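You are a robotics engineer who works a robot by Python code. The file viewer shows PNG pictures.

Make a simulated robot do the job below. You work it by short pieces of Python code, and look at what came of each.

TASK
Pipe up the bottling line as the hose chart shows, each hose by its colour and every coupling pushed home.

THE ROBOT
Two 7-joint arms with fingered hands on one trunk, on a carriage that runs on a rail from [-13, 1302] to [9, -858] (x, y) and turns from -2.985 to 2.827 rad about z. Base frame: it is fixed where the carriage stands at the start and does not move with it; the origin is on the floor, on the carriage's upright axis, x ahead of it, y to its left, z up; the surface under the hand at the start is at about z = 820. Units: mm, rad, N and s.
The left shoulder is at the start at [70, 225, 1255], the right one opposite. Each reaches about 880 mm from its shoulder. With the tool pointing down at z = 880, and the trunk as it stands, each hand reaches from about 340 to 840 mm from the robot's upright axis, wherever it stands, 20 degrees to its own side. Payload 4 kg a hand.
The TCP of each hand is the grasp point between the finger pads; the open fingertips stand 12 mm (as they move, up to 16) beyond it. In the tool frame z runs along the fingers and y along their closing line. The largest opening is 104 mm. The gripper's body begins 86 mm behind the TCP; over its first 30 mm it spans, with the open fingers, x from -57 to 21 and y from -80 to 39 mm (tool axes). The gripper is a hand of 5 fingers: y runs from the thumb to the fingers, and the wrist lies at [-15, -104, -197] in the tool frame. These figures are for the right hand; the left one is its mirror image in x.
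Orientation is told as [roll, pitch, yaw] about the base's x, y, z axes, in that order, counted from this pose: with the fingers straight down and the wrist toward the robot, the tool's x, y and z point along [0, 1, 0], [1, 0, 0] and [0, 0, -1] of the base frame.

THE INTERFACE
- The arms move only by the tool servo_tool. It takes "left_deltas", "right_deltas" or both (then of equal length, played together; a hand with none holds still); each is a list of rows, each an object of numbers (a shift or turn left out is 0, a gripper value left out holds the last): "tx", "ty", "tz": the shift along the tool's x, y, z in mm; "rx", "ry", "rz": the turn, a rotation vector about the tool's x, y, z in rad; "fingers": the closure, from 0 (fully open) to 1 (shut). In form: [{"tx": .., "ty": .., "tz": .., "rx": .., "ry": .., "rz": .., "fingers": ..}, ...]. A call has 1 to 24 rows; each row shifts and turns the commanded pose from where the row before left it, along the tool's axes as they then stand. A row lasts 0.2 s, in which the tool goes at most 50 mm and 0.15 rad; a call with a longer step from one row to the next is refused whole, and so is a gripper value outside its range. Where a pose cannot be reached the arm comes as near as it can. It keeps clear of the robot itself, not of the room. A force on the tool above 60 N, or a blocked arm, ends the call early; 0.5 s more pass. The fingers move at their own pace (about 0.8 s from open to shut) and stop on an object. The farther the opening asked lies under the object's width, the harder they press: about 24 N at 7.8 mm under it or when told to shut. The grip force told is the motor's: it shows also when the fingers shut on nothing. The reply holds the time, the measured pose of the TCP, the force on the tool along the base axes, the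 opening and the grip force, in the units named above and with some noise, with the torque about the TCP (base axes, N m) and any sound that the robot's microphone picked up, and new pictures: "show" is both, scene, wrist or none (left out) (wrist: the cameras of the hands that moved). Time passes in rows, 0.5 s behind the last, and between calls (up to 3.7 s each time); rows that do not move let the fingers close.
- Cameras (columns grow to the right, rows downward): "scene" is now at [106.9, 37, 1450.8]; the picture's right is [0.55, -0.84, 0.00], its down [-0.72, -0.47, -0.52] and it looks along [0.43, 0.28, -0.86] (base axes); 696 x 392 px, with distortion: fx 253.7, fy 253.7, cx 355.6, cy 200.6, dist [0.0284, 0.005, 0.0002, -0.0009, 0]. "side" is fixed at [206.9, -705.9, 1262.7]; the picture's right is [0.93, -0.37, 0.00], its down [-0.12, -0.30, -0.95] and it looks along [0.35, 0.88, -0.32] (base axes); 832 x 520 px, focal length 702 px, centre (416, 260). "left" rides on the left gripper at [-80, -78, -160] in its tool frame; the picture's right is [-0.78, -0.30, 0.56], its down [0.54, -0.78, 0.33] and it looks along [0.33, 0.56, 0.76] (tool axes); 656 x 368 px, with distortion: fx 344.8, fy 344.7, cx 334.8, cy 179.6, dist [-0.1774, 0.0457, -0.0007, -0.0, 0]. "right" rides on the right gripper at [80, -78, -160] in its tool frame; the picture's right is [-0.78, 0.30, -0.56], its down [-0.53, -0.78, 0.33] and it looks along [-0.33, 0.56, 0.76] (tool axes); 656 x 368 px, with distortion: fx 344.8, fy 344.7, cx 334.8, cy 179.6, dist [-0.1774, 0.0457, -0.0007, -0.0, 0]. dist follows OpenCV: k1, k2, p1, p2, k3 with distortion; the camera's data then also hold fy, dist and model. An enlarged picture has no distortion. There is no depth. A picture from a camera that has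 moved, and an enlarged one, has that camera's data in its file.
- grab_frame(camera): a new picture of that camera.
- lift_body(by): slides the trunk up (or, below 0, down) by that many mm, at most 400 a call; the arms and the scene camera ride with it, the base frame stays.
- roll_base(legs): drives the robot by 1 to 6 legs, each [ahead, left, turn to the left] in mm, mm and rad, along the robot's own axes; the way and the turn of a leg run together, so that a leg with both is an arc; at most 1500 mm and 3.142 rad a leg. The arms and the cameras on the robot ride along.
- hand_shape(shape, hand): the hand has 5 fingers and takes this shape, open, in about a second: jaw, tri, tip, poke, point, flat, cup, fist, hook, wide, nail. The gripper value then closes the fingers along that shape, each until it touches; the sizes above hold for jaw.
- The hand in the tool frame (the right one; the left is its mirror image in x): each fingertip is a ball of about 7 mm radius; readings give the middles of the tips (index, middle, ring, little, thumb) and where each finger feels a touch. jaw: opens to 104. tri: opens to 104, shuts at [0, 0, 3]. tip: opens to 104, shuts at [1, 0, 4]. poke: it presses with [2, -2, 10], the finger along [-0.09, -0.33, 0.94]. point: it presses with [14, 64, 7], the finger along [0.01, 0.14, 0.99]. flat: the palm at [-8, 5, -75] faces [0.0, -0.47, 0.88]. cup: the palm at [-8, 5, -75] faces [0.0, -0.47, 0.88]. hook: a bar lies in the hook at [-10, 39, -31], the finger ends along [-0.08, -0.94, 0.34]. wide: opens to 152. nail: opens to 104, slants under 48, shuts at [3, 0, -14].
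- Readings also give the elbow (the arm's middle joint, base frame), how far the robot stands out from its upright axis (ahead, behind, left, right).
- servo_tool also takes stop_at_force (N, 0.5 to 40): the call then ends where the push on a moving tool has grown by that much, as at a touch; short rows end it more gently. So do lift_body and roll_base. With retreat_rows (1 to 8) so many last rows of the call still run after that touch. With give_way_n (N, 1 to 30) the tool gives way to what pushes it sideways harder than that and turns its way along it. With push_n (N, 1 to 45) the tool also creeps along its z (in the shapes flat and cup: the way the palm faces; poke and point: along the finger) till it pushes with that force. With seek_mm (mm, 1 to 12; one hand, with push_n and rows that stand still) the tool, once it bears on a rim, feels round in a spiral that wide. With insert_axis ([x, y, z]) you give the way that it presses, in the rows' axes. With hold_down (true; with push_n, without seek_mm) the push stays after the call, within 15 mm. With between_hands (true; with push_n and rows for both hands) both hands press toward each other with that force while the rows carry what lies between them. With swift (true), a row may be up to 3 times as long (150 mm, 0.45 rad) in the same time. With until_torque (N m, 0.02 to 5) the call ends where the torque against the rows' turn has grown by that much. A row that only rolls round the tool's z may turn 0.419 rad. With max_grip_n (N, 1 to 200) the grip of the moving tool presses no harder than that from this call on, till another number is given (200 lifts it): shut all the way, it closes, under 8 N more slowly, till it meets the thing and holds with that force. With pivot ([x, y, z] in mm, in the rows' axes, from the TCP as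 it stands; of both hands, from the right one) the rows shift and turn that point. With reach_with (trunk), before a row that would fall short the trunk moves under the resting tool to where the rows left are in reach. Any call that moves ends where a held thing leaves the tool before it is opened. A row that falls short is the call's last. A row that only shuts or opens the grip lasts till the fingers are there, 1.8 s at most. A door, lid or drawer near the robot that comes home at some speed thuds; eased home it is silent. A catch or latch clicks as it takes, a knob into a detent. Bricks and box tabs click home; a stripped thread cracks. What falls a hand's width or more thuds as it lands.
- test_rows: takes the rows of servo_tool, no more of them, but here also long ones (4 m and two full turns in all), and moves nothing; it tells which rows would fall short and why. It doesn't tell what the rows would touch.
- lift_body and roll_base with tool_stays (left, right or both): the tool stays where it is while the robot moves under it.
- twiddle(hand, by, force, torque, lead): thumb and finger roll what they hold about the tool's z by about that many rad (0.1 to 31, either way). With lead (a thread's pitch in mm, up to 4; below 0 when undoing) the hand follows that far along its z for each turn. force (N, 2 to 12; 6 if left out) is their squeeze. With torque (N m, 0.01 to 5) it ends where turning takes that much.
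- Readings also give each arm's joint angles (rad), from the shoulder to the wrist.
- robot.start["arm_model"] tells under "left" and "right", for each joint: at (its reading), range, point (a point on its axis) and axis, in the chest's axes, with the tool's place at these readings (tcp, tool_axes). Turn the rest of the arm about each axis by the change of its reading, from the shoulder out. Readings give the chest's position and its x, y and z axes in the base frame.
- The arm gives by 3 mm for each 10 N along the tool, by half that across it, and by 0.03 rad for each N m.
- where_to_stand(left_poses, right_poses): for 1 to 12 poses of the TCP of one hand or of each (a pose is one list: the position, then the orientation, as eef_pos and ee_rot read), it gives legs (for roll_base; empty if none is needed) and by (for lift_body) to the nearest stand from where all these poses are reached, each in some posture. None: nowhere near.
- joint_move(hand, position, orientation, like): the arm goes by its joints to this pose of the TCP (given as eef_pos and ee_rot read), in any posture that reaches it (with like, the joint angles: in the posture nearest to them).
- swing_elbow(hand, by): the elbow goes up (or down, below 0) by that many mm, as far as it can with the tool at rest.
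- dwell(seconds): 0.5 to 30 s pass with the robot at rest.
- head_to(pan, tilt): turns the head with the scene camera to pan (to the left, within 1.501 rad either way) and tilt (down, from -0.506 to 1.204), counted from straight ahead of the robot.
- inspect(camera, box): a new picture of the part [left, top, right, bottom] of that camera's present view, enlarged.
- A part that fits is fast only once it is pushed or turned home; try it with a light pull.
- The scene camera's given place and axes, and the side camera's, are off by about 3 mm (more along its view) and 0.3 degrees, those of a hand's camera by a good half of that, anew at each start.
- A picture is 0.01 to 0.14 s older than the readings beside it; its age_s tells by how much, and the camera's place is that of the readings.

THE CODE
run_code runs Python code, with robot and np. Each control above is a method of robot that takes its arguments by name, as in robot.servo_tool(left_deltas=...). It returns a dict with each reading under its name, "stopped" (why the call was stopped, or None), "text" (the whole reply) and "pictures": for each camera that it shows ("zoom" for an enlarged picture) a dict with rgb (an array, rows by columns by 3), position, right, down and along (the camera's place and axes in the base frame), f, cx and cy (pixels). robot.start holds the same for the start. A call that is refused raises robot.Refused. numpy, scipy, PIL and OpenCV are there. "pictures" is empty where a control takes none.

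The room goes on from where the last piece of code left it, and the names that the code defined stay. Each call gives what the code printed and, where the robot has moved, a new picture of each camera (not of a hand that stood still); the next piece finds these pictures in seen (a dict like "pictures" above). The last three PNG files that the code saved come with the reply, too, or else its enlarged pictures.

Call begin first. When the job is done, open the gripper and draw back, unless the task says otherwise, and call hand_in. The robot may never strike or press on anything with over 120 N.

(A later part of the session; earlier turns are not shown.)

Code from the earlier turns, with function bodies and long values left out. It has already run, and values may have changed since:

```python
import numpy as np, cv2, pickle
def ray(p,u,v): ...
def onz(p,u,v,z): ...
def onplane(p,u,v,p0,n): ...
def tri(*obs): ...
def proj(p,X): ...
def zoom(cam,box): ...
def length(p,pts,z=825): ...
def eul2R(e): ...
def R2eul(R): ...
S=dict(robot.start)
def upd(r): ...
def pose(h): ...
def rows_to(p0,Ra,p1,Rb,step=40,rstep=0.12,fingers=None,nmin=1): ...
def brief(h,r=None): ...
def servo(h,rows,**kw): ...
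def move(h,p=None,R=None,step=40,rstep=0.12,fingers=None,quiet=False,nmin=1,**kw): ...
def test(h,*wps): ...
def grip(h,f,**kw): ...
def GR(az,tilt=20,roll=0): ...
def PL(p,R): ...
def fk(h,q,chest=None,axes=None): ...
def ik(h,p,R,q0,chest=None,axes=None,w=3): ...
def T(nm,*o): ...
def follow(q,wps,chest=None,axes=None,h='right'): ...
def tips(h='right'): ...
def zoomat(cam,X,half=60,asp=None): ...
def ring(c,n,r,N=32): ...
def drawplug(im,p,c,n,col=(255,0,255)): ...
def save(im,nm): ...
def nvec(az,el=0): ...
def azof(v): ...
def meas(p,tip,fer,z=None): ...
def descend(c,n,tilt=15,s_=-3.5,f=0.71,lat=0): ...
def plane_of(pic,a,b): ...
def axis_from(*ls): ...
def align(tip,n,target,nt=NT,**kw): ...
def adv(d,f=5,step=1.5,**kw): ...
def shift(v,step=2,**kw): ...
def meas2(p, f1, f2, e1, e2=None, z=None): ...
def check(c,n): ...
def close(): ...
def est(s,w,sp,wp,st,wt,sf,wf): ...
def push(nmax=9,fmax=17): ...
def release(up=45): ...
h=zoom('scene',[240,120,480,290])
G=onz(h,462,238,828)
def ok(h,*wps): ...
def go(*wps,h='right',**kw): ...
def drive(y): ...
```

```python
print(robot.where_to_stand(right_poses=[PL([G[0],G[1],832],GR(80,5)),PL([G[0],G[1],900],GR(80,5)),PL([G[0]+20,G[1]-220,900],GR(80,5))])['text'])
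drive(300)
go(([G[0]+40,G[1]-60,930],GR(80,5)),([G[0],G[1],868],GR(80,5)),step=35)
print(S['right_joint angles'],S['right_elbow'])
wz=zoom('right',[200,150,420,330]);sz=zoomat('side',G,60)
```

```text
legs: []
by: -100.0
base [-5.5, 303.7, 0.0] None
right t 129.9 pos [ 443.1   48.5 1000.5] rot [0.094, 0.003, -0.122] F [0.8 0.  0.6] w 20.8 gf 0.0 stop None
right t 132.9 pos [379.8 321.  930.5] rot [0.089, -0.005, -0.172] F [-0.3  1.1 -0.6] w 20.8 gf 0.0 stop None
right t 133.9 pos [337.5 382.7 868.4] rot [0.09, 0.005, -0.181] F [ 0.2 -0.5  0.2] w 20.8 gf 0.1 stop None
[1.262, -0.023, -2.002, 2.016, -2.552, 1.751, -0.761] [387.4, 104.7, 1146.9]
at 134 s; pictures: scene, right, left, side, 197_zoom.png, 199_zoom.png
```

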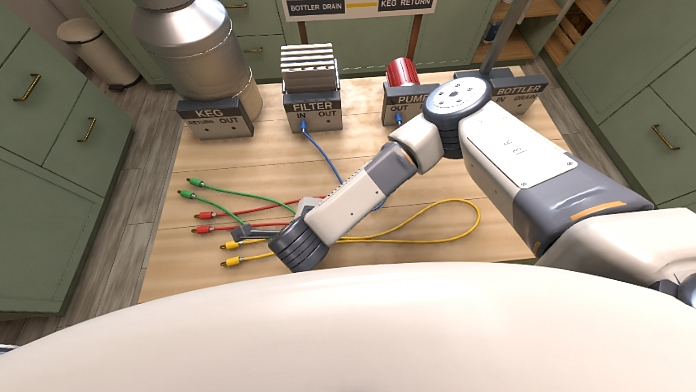

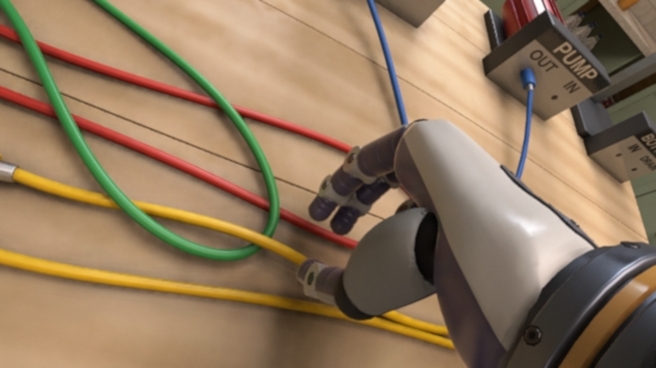

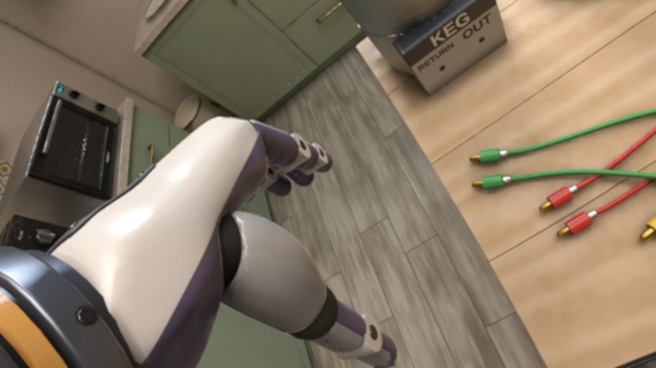

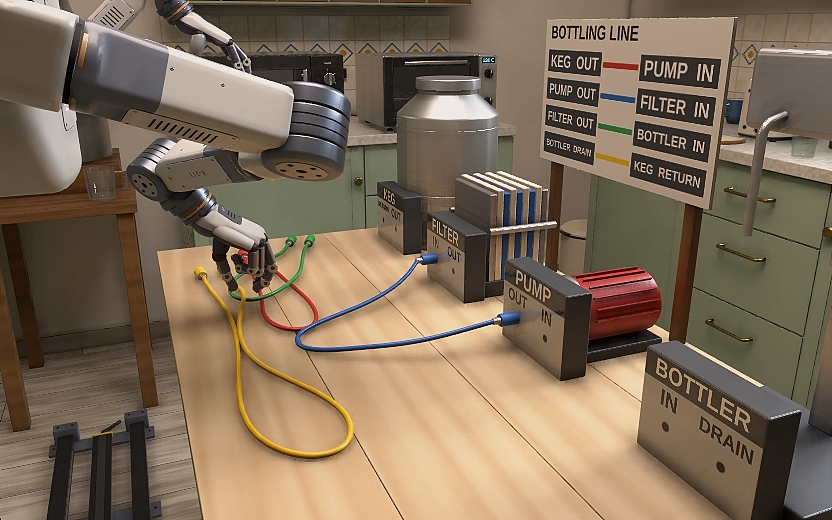

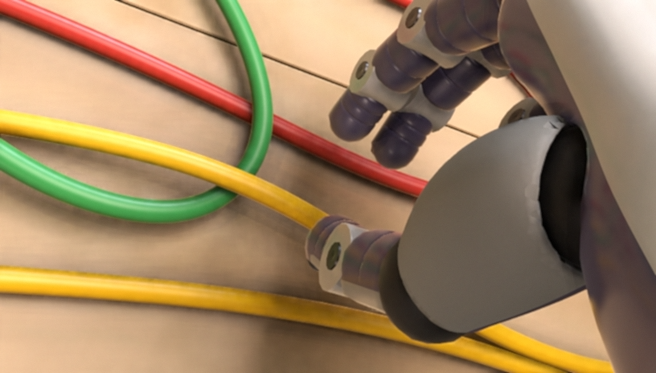

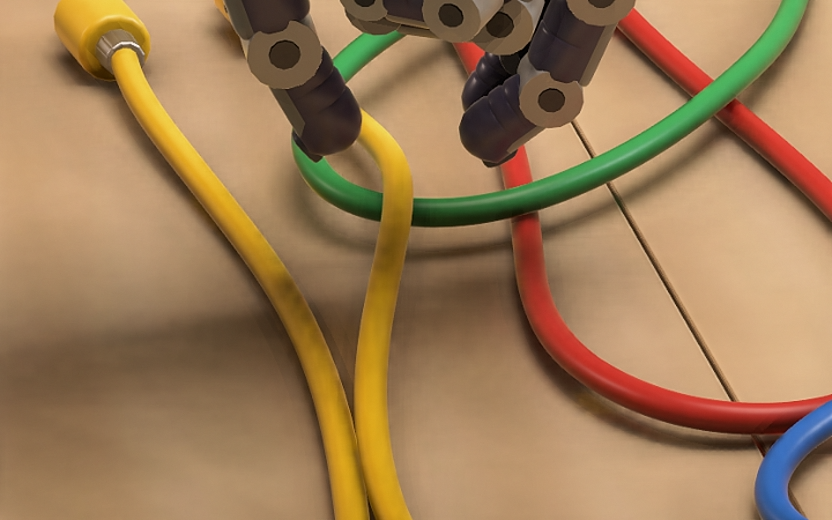

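```python
T('cross',(wz,238,182),(sz,397,203))
def curve_pt(p1,uv,p2,poly):
    best=None
    for i in range(len(poly)-1):
        for t in np.linspace(0,1,40):
            q=np.array(poly[i])*(1-t)+np.array(poly[i+1])*t
            X,e=tri((p1,*uv),(p2,*q))
            if best is None or e.sum()<best[1]: best=(X,e.sum())
    return best
Y=curve_pt(wz,(312,218),sz,[(397,190),(392,240),(378,300),(371,360),(374,430)]);print(Y)
go(([338,384,850],GR(78,5)))
move('right',[338,384,835],GR(78,5),step=3,stop_at_force=3)
sz=zoomat('side',G,60);wz=zoom('right',[200,150,420,330])
```

```text
cross [338.65 409.66 831.96] [0.76 0.76]
(array([333.87, 384.68, 836.73]), np.float64(0.057053863483430174))
right t 134.4 pos [339.1 383.  849.1] rot [0.078, -0.004, -0.207] F [ 0.1 -0.1 -0.1] w 20.8 gf 0.0 stop None
right t 136.0 pos [338.4 383.8 836.2] rot [0.087, -0.005, -0.208] F [ 0.7 -0.1  0.8] w 20.7 gf 0.1 stop None
at 136 s; pictures: scene, right, side, 205_zoom.png, 206_zoom.png
```

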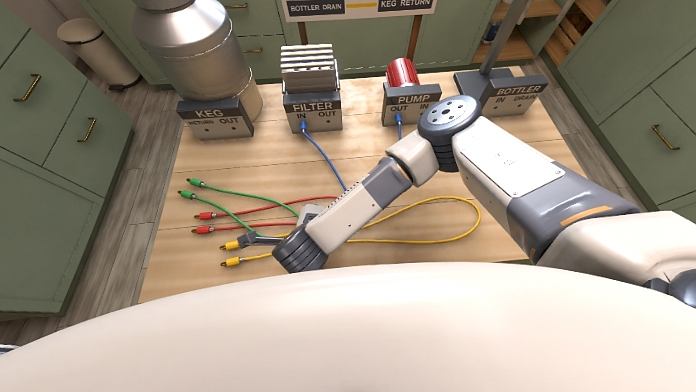

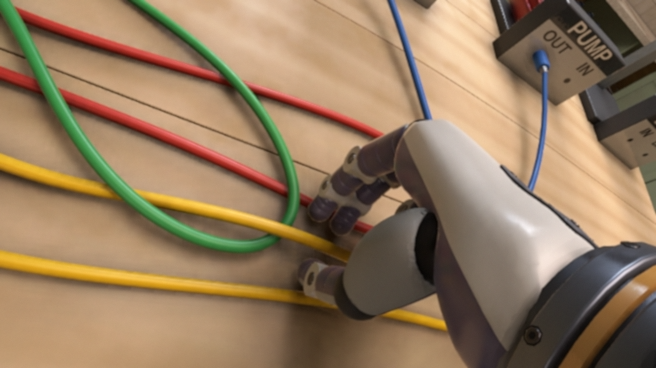

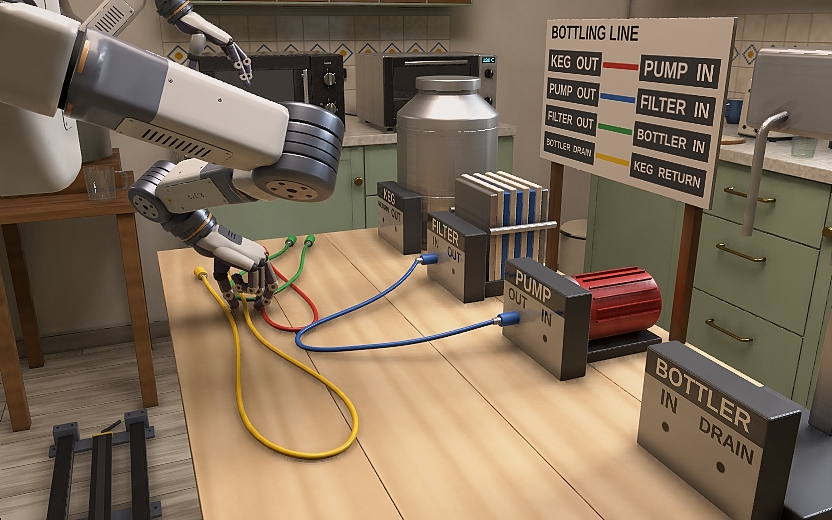

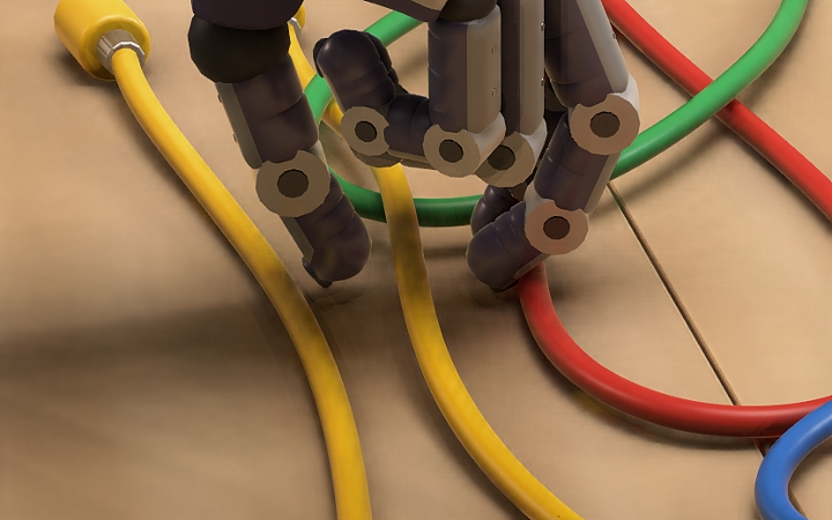

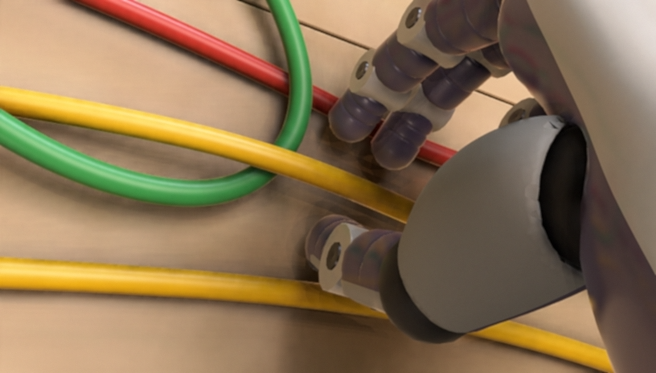

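```python
grip('right',1.0,max_grip_n=8);brief('right');print(S.get('right_touch'))
go(([340,378,852],GR(80,5)),([345,315,862],GR(82,5)),step=8)
sz=zoom('side',[170,220,370,345])
```

```text
right t 137.4 pos [338.6 383.9 836.4] rot [0.087, -0.005, -0.208] F [-0.3  0.   0.1] w 0.0 gf 5.2 stop None
[[9.9, 8.4, 5.5], [-10.1, 8.5, 2.8], None, None, [-1.4, -10.6, 3.2]]
right t 138.8 pos [339.5 378.4 850.2] rot [0.095, 0.004, -0.172] F [0.4 0.6 0.1] w 0.0 gf 8.4 stop None
right t 141.1 pos [345.6 315.7 861.9] rot [0.088, 0.004, -0.146] F [ 0.3  0.6 -1.6] w 0.0 gf 8.3 stop None
at 141 s; pictures: scene, right, side, 212_zoom.png
```

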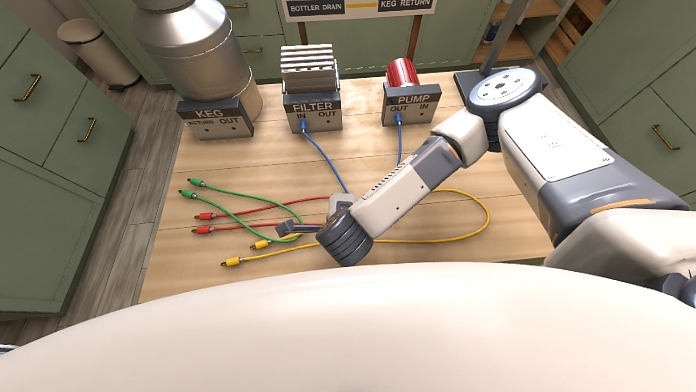

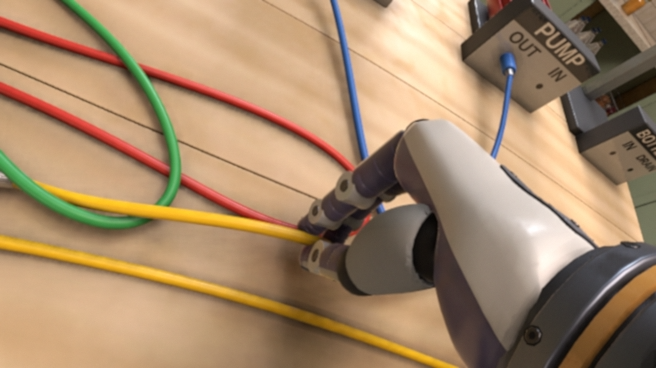

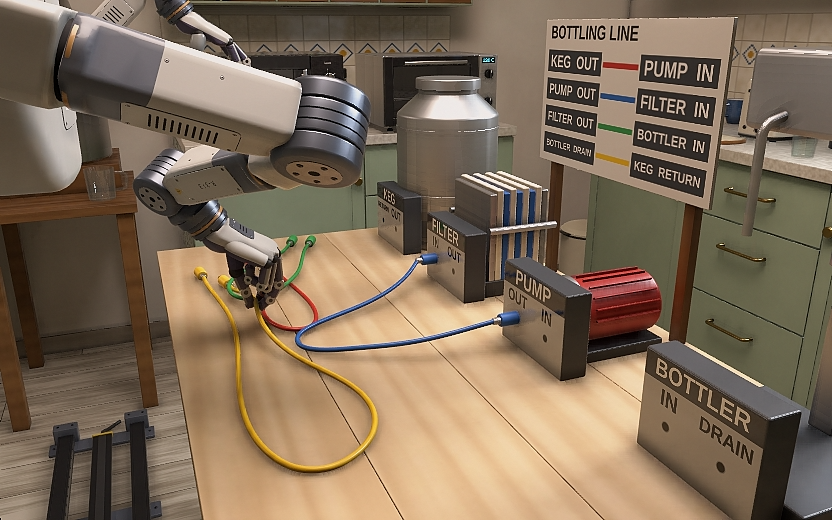

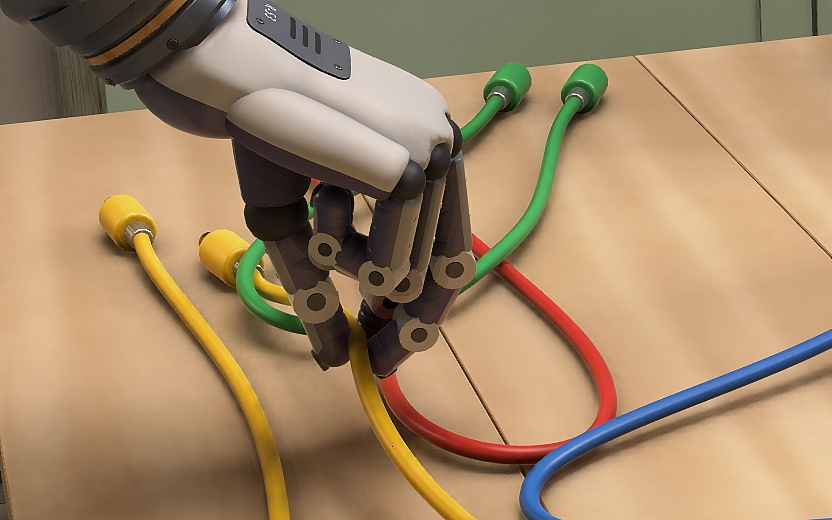

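```python
go(([348,250,862],GR(84,5)),step=5)
sz=zoom('side',[170,220,370,345]);hz=zoom('scene',[170,160,370,280])
```

```text
right t 144.2 pos [345.8 248.4 863. ] rot [0.082, 0.002, -0.102] F [ 0.6  1.2 -0.2] w 0.0 gf 8.4 stop None
at 144 s; pictures: scene, right, side, 216_zoom.png, 217_zoom.png
```

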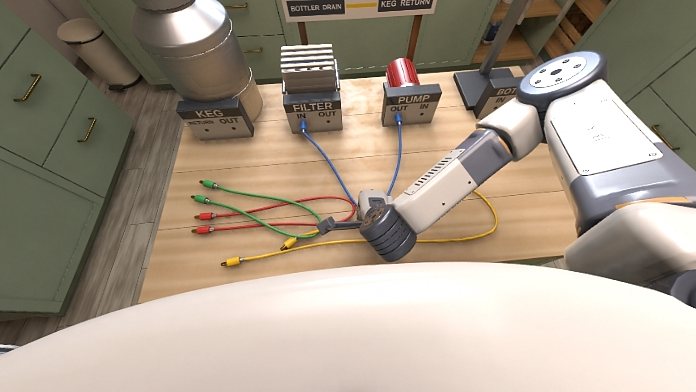

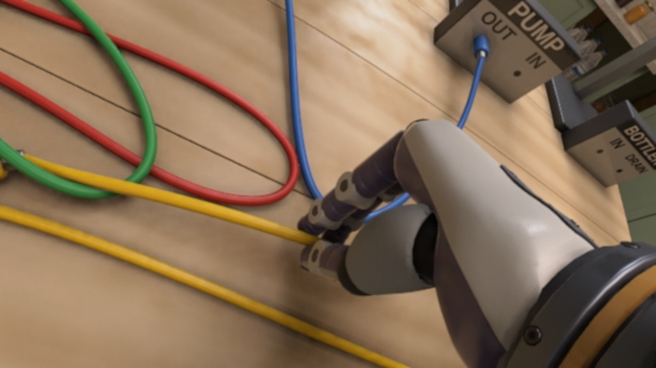

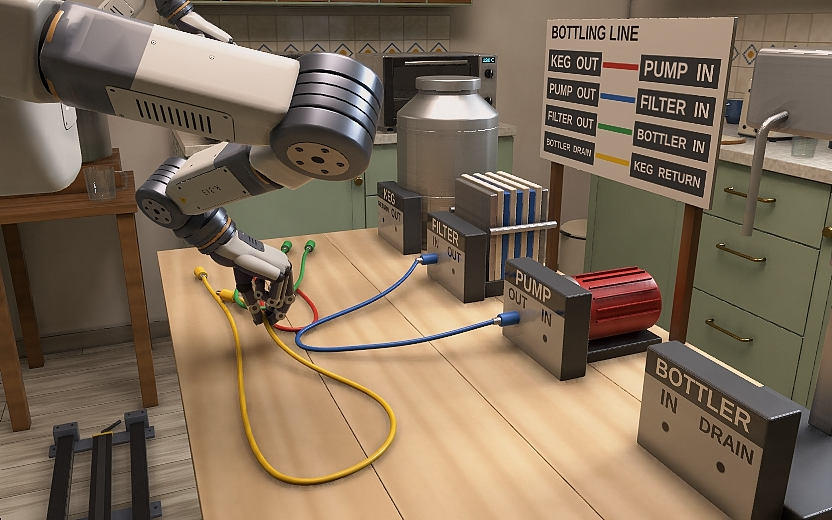

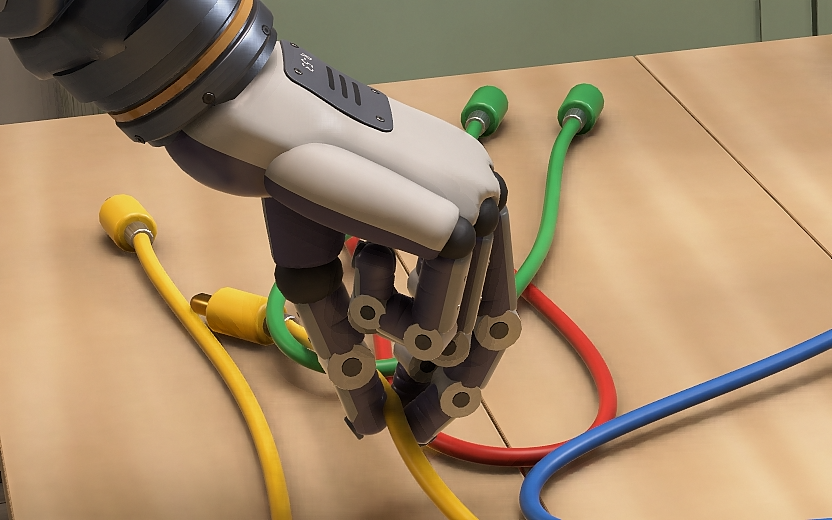

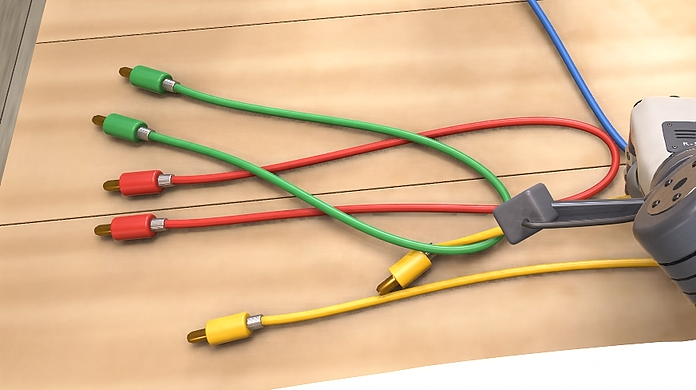

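```python
go(([362,290,930],GR(84,0)),([380,320,985],GR(84,-10)),step=12)
sz=zoom('side',[170,170,400,345]);hz=zoom('scene',[170,160,370,280])
```

```text
right t 146.2 pos [362.1 291.4 929.2] rot [0.002, -0.005, -0.103] F [ 0.4  0.  -0.4] w 0.0 gf 8.7 stop None
right t 147.9 pos [380.4 320.1 984.9] rot [-0.176, 0.0, -0.101] F [0.4 0.9 0. ] w 0.0 gf 8.4 stop None
at 148 s; pictures: scene, right, side, 222_zoom.png, 223_zoom.png
```

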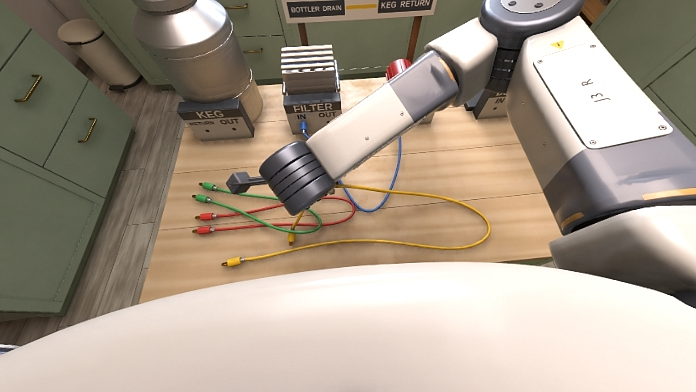

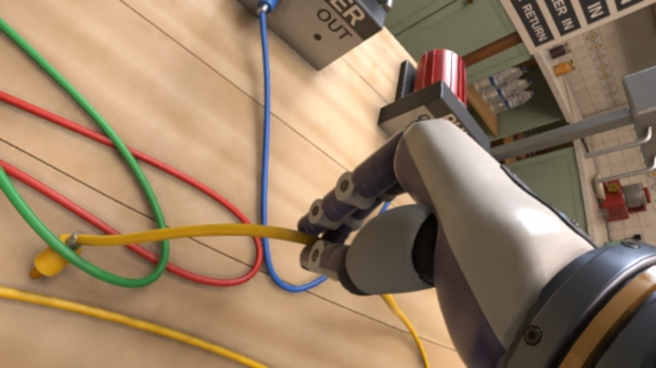

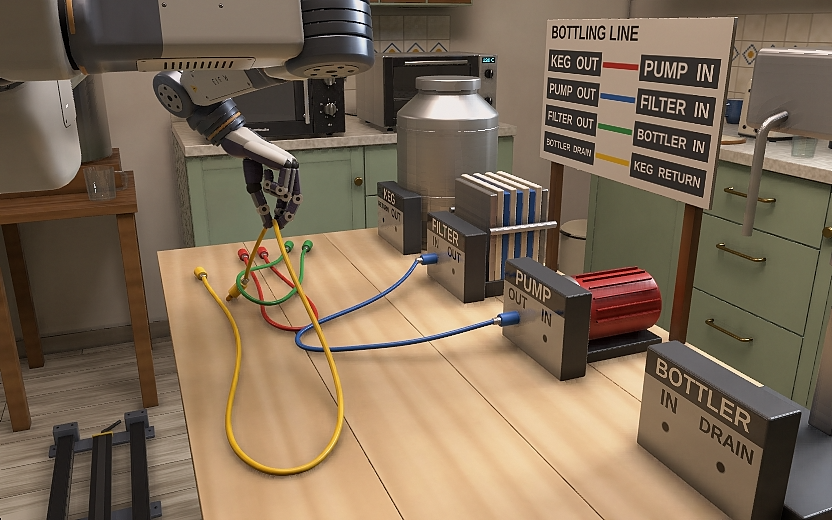

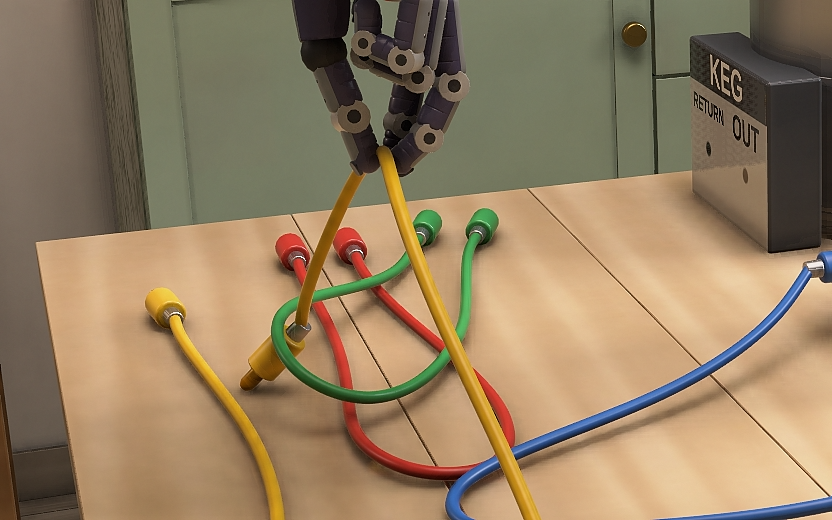

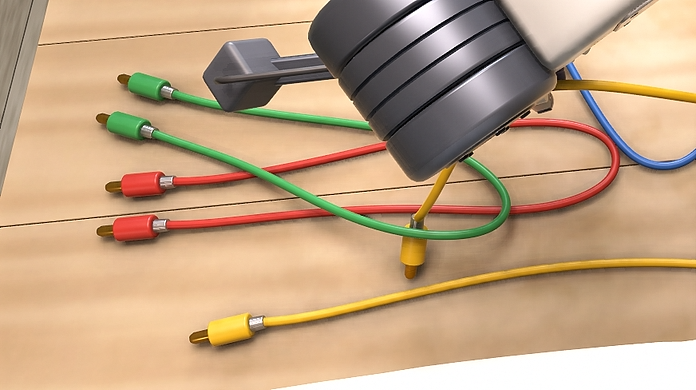

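```python
go(([425,335,1025],GR(80,-15)),step=10)
sz=zoom('side',[170,150,420,345])
```

```text
right t 149.9 pos [ 425.4  335.2 1025.5] rot [-0.259, 0.001, -0.178] F [ 0.  -0.4 -0.2] w 0.0 gf 8.4 stop None
at 150 s; pictures: scene, right, side, 227_zoom.png
```

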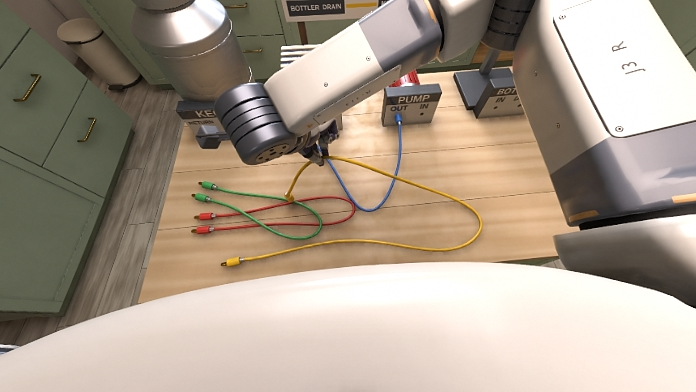

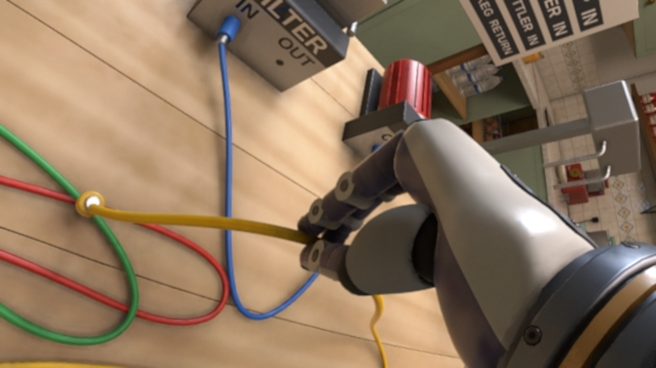

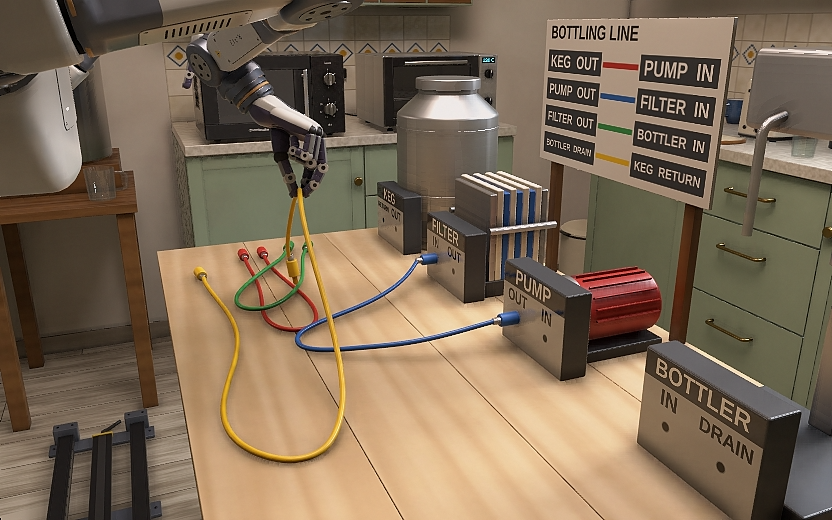

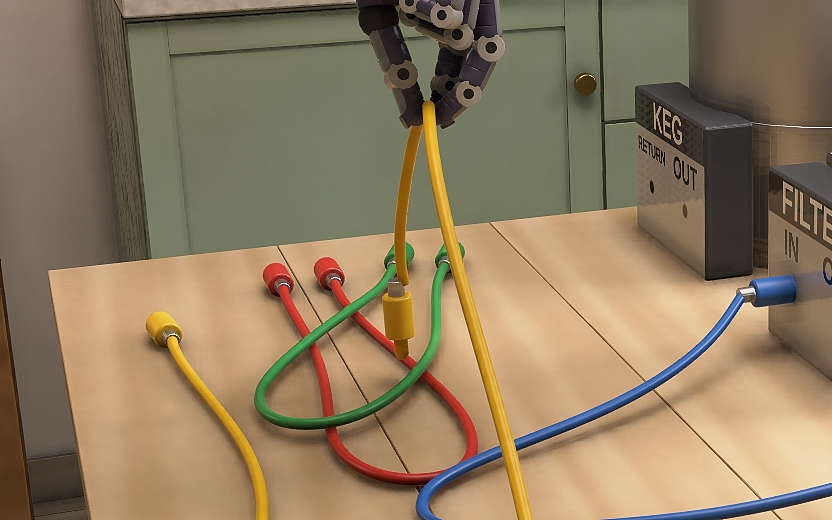

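```python
go(([480,300,1065],GR(80,-12)),step=12)
drive(0)
go(([510,-120,1055],GR(80,-10)),step=15)
sz=zoom('side',[200,150,650,500])
```

```text
right t 154.4 pos [ 479.2  299.9 1065.3] rot [-0.208, -0.003, -0.179] F [ 1.  -0.1 -0.6] w 0.0 gf 7.7 stop None
base [-1.4, 3.0, 0.0] None
right t 157.1 pos [ 483.1   -1.7 1065.4] rot [-0.208, -0.003, -0.177] F [-0.1 -0.2  0. ] w 0.0 gf 8.5 stop None
right t 159.7 pos [ 510.7 -120.6 1055.3] rot [-0.173, -0.001, -0.173] F [ 0.2 -0.1 -1. ] w 0.0 gf 8.1 stop None
at 160 s; pictures: scene, right, left, side, 234_zoom.png
```

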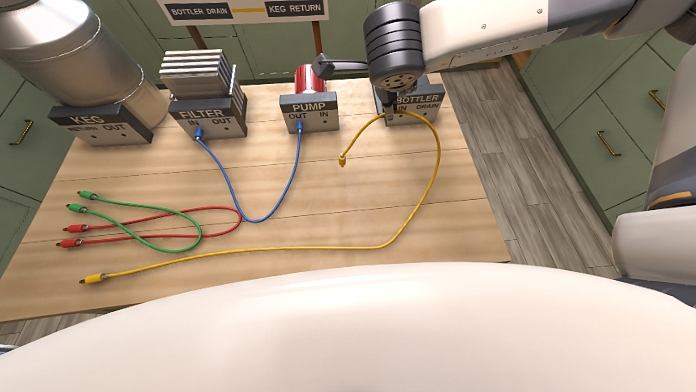

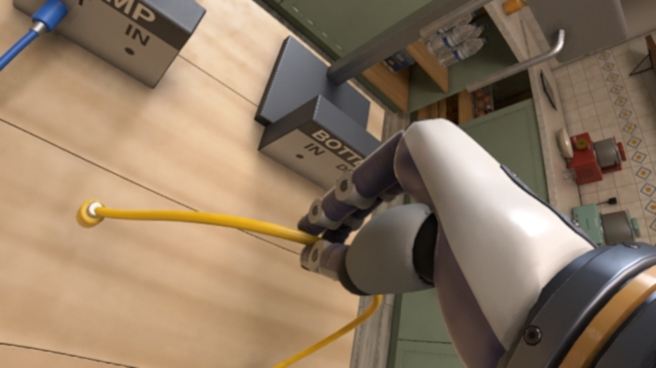

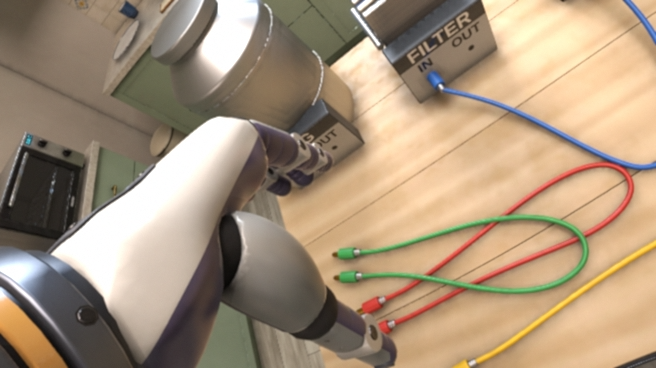

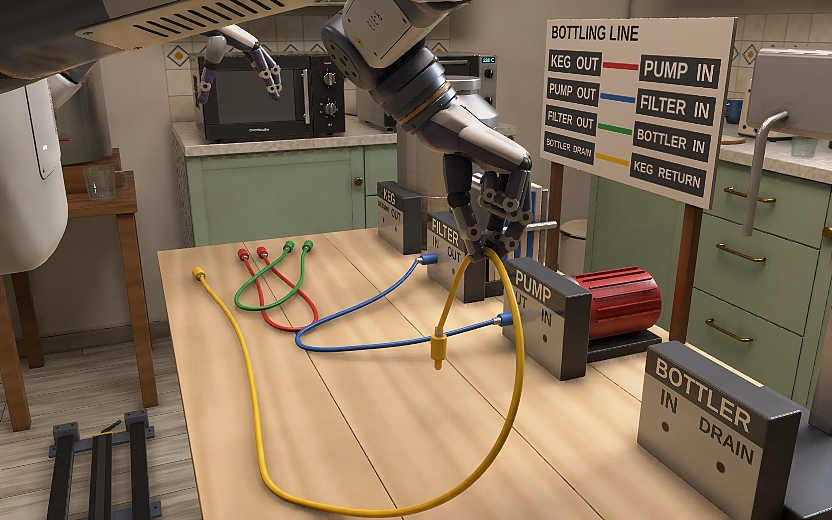

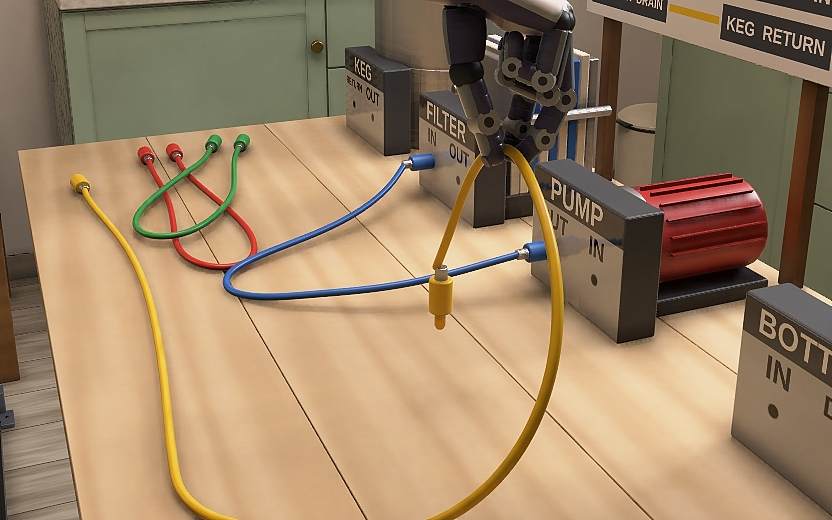

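```python
go(([535,-120,1005],GR(72,-8)),([522,-160,940],GR(68,-3)),([510,-190,875],GR(66,2)),([504,-203,838],GR(66,4)),step=10)
grip('right',0.68)
go(([504,-200,900],GR(66,10)))
hz=zoom('scene',[290,100,490,260])
```

```text
right t 164.4 pos [ 534.6 -119.8 1004.5] rot [-0.144, 0.002, -0.314] F [-0.1  0.7 -0.6] w 0.0 gf 8.3 stop None
right t 166.4 pos [ 522.  -158.4  940.5] rot [-0.053, -0.005, -0.384] F [-0.2  0.1 -0.6] w 0.0 gf 8.3 stop None
right t 168.5 pos [ 508.6 -190.2  875.2] rot [0.039, 0.005, -0.419] F [-0.4 -0.1  0.7] w 0.0 gf 8.2 stop None
right t 169.8 pos [ 504.8 -204.2  836.8] rot [0.068, -0.005, -0.417] F [0.6 0.7 0.3] w 0.0 gf 7.6 stop None
right t 172.3 pos [ 505.1 -198.6  900.8] rot [0.174, 0.002, -0.425] F [ 0.9 -0.8 -0.8] w 31.7 gf 0.1 stop None
at 172 s; pictures: scene, right, side, 244_zoom.png
```

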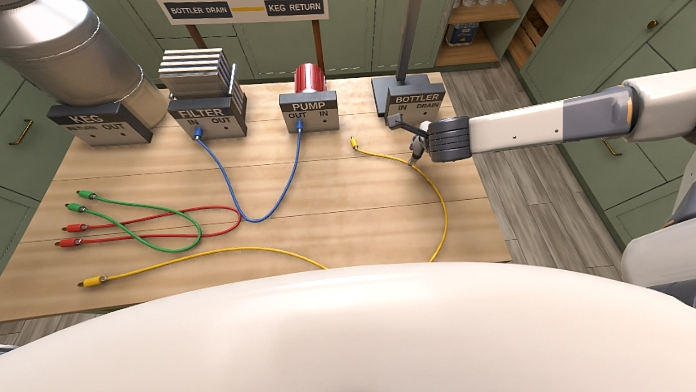

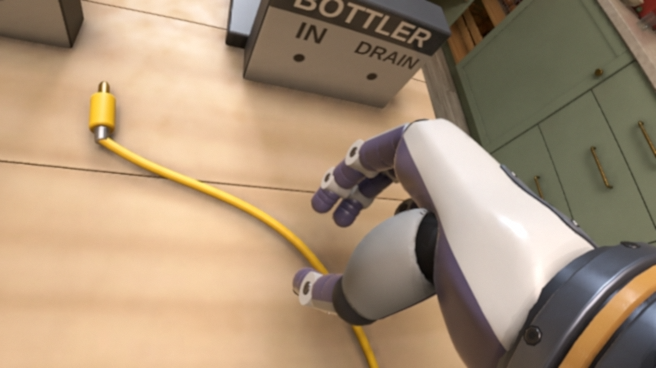

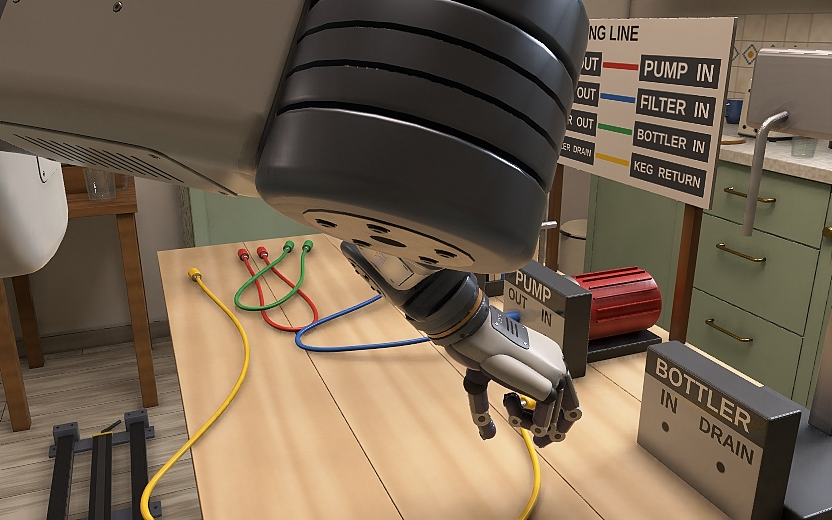

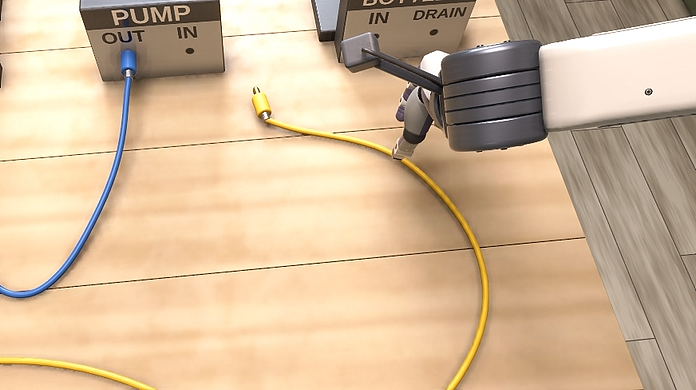

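```python
w=seen['right']
c,n=meas(w,(104,82),(102,140))
def hover(c,n,z=880,lat=-8,tilt=15):
    R=GR(azof(n),tilt);p=c-8*n+lat*R[:,1]
    go(([p[0],p[1],z],R),step=25)
    return zoomat('right',c,60)
go(([540,-130,910],GR(40,15)))
wz=hover(c,n)
print(S['right_joint angles'],S['right_elbow'])
```

```text
len 53.7 az 11.0 c [615.84 -53.59 829.  ]
right t 173.6 pos [ 540.1 -130.5  910.1] rot [0.258, 0.0, -0.868] F [ 0.1 -0.1 -0.1] w 31.7 gf 0.1 stop None
right t 175.0 pos [605.1 -46.3 881. ] rot [0.263, 0.002, -1.379] F [-0.1 -0.9 -0.8] w 31.7 gf 0.0 stop None
[1.312, 0.099, -1.773, 1.269, -2.272, 1.744, -0.419] [398.4, -237.2, 1164.3]
at 175 s; pictures: scene, right, side, 251_zoom.png
```

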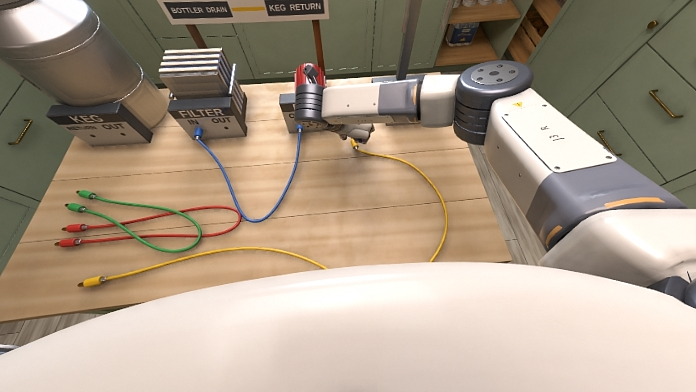

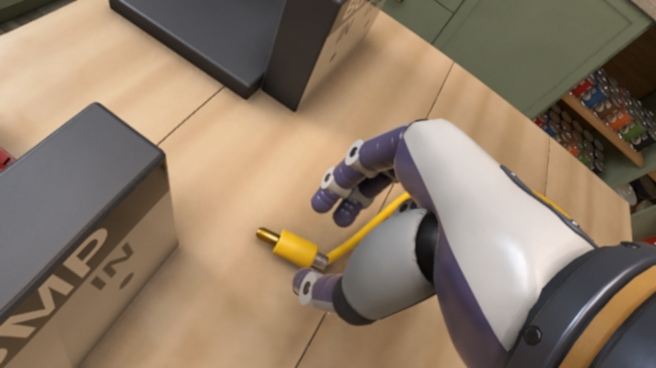

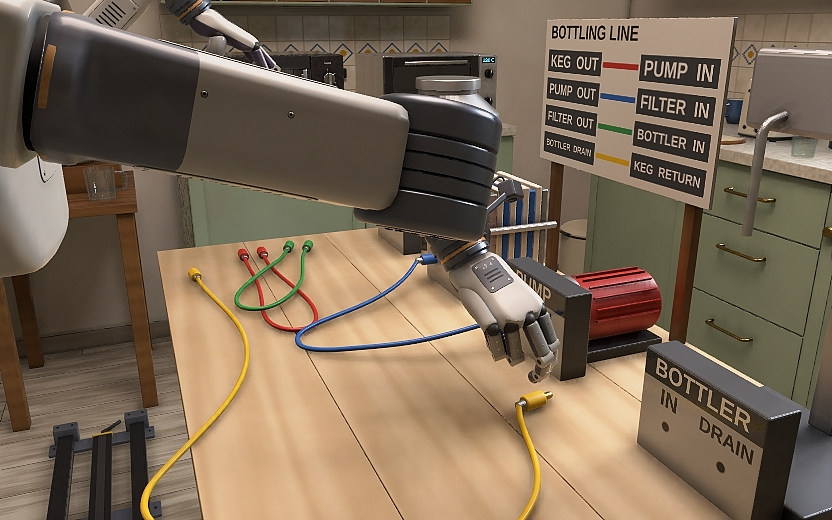

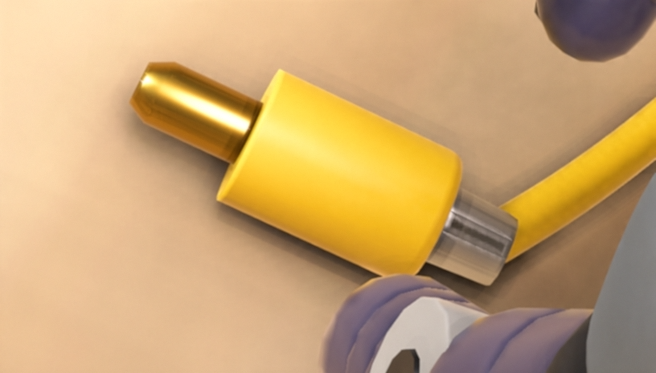

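```python
c,n=meas2(wz,(279,69),(217,200),(455,151),(378,272))
meas(wz,(139,85),(505,250))
descend(c,n,s_=-3)
wz=check(c,n)
```

```text
az [np.float64(10.3), np.float64(10.6)] c [614.87 -54.47 829.  ]
len 52.8 az 10.7 c [615.17 -54.53 829.  ]
right t 177.8 pos [613.8 -54.7 834.7] rot [0.258, -0.008, -1.388] F [ 0.3 -0.9  1.4] w 28.3 gf 0.0 stop None
target [611.92 -55.01] 834.0636651885277 [None, [-12.3, 19.9, 12.2], None, None, None]
tips along [ 8.5  -8.81 -0.65] z [833.47 828.9  831.64]
at 178 s; pictures: scene, right, side, a.png
```

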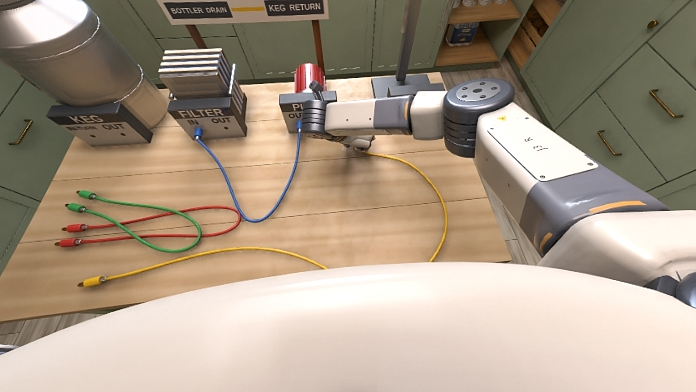

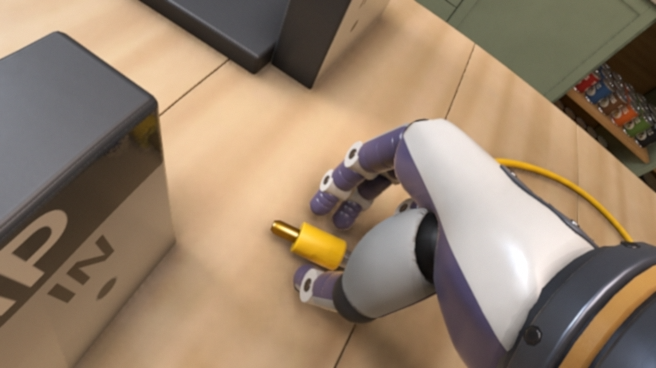

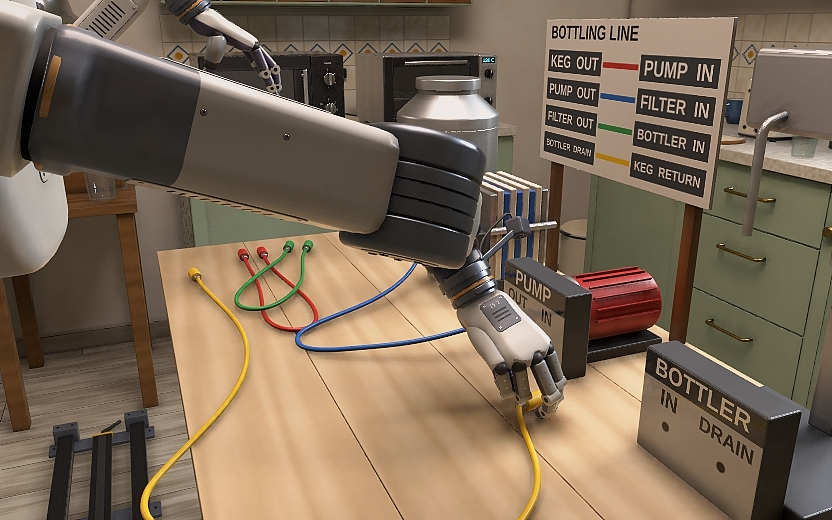

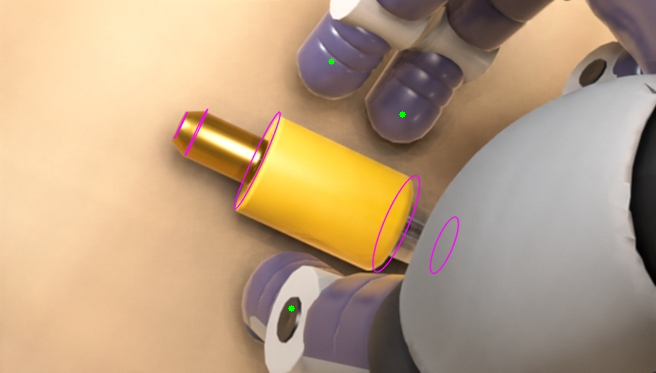

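```python
shift(-1.3*n+[0,0,0.3])
close()
p,R=pose('right')
move('right',p+[0,0,35],R,step=10);print(S.get('right_touch'))
hz=zoom('scene',[40,240,160,310])
sc=robot.grab_frame(camera='scene')['pictures']['scene']
c2,n2=meas(sc,(78,284.5),(107,279))
r=upd(robot.hand_shape(shape='tri',hand='left'))
RL=GR(azof(n2),0)
go(([340,560,1000],RL),([c2[0],c2[1]+5,885],RL),h='left',fingers=0.68,step=35)
print(S['left_joint angles'],S['left_elbow'])
lz=zoomat('left',c2,70)
```

```text
right t 178.2 pos [612.3 -54.3 835.7] rot [0.258, -0.008, -1.388] F [ 0.8 -0.1  1.2] w 28.4 gf 0.0 stop None
right t 180.0 pos [612.3 -54.6 836. ] rot [0.26, -0.008, -1.388] F [0.  0.9 0.9] w 12.5 gf 24.0 stop None
[[6.9, 9.4, 5.7], [-8.6, 9.7, 4.2], None, None, [-0.2, -8.5, 4.7]] [[8.0, 13.1, 3.7], [-8.6, 13.5, 3.9], [-24.9, -6.5, -63.5], [-35.6, -6.4, -68.6], [-0.2, -14.7, 3.6]]
right t 181.3 pos [611.1 -56.  869.5] rot [0.253, -0.004, -1.387] F [-0.1 -0.2 -0.1] w 11.3 gf 23.6 stop None
[[7.8, 9.2, 5.4], [-7.4, 9.3, 2.7], None, None, [0.1, -8.0, 4.0]]
len 56.8 az 95.1 c [277.99 572.43 829.  ]
left t 183.9 pos [340.2 559.7 997.1] rot [0.0, 0.001, 0.088] F [ 0.7 -1.2  0.7] w 32.3 gf 0.0 stop None
left t 185.1 pos [277.3 578.3 887.5] rot [0.0, -0.001, 0.088] F [ 0.2 -0.3 -0.2] w 32.4 gf 0.1 stop None
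[-0.62, 0.517, 0.977, 1.929, 1.105, -1.246, -0.469] [-88.3, 407.7, 1016.3]
at 185 s; pictures: scene, right, left, side, 262_zoom.png, 269_zoom.png
```

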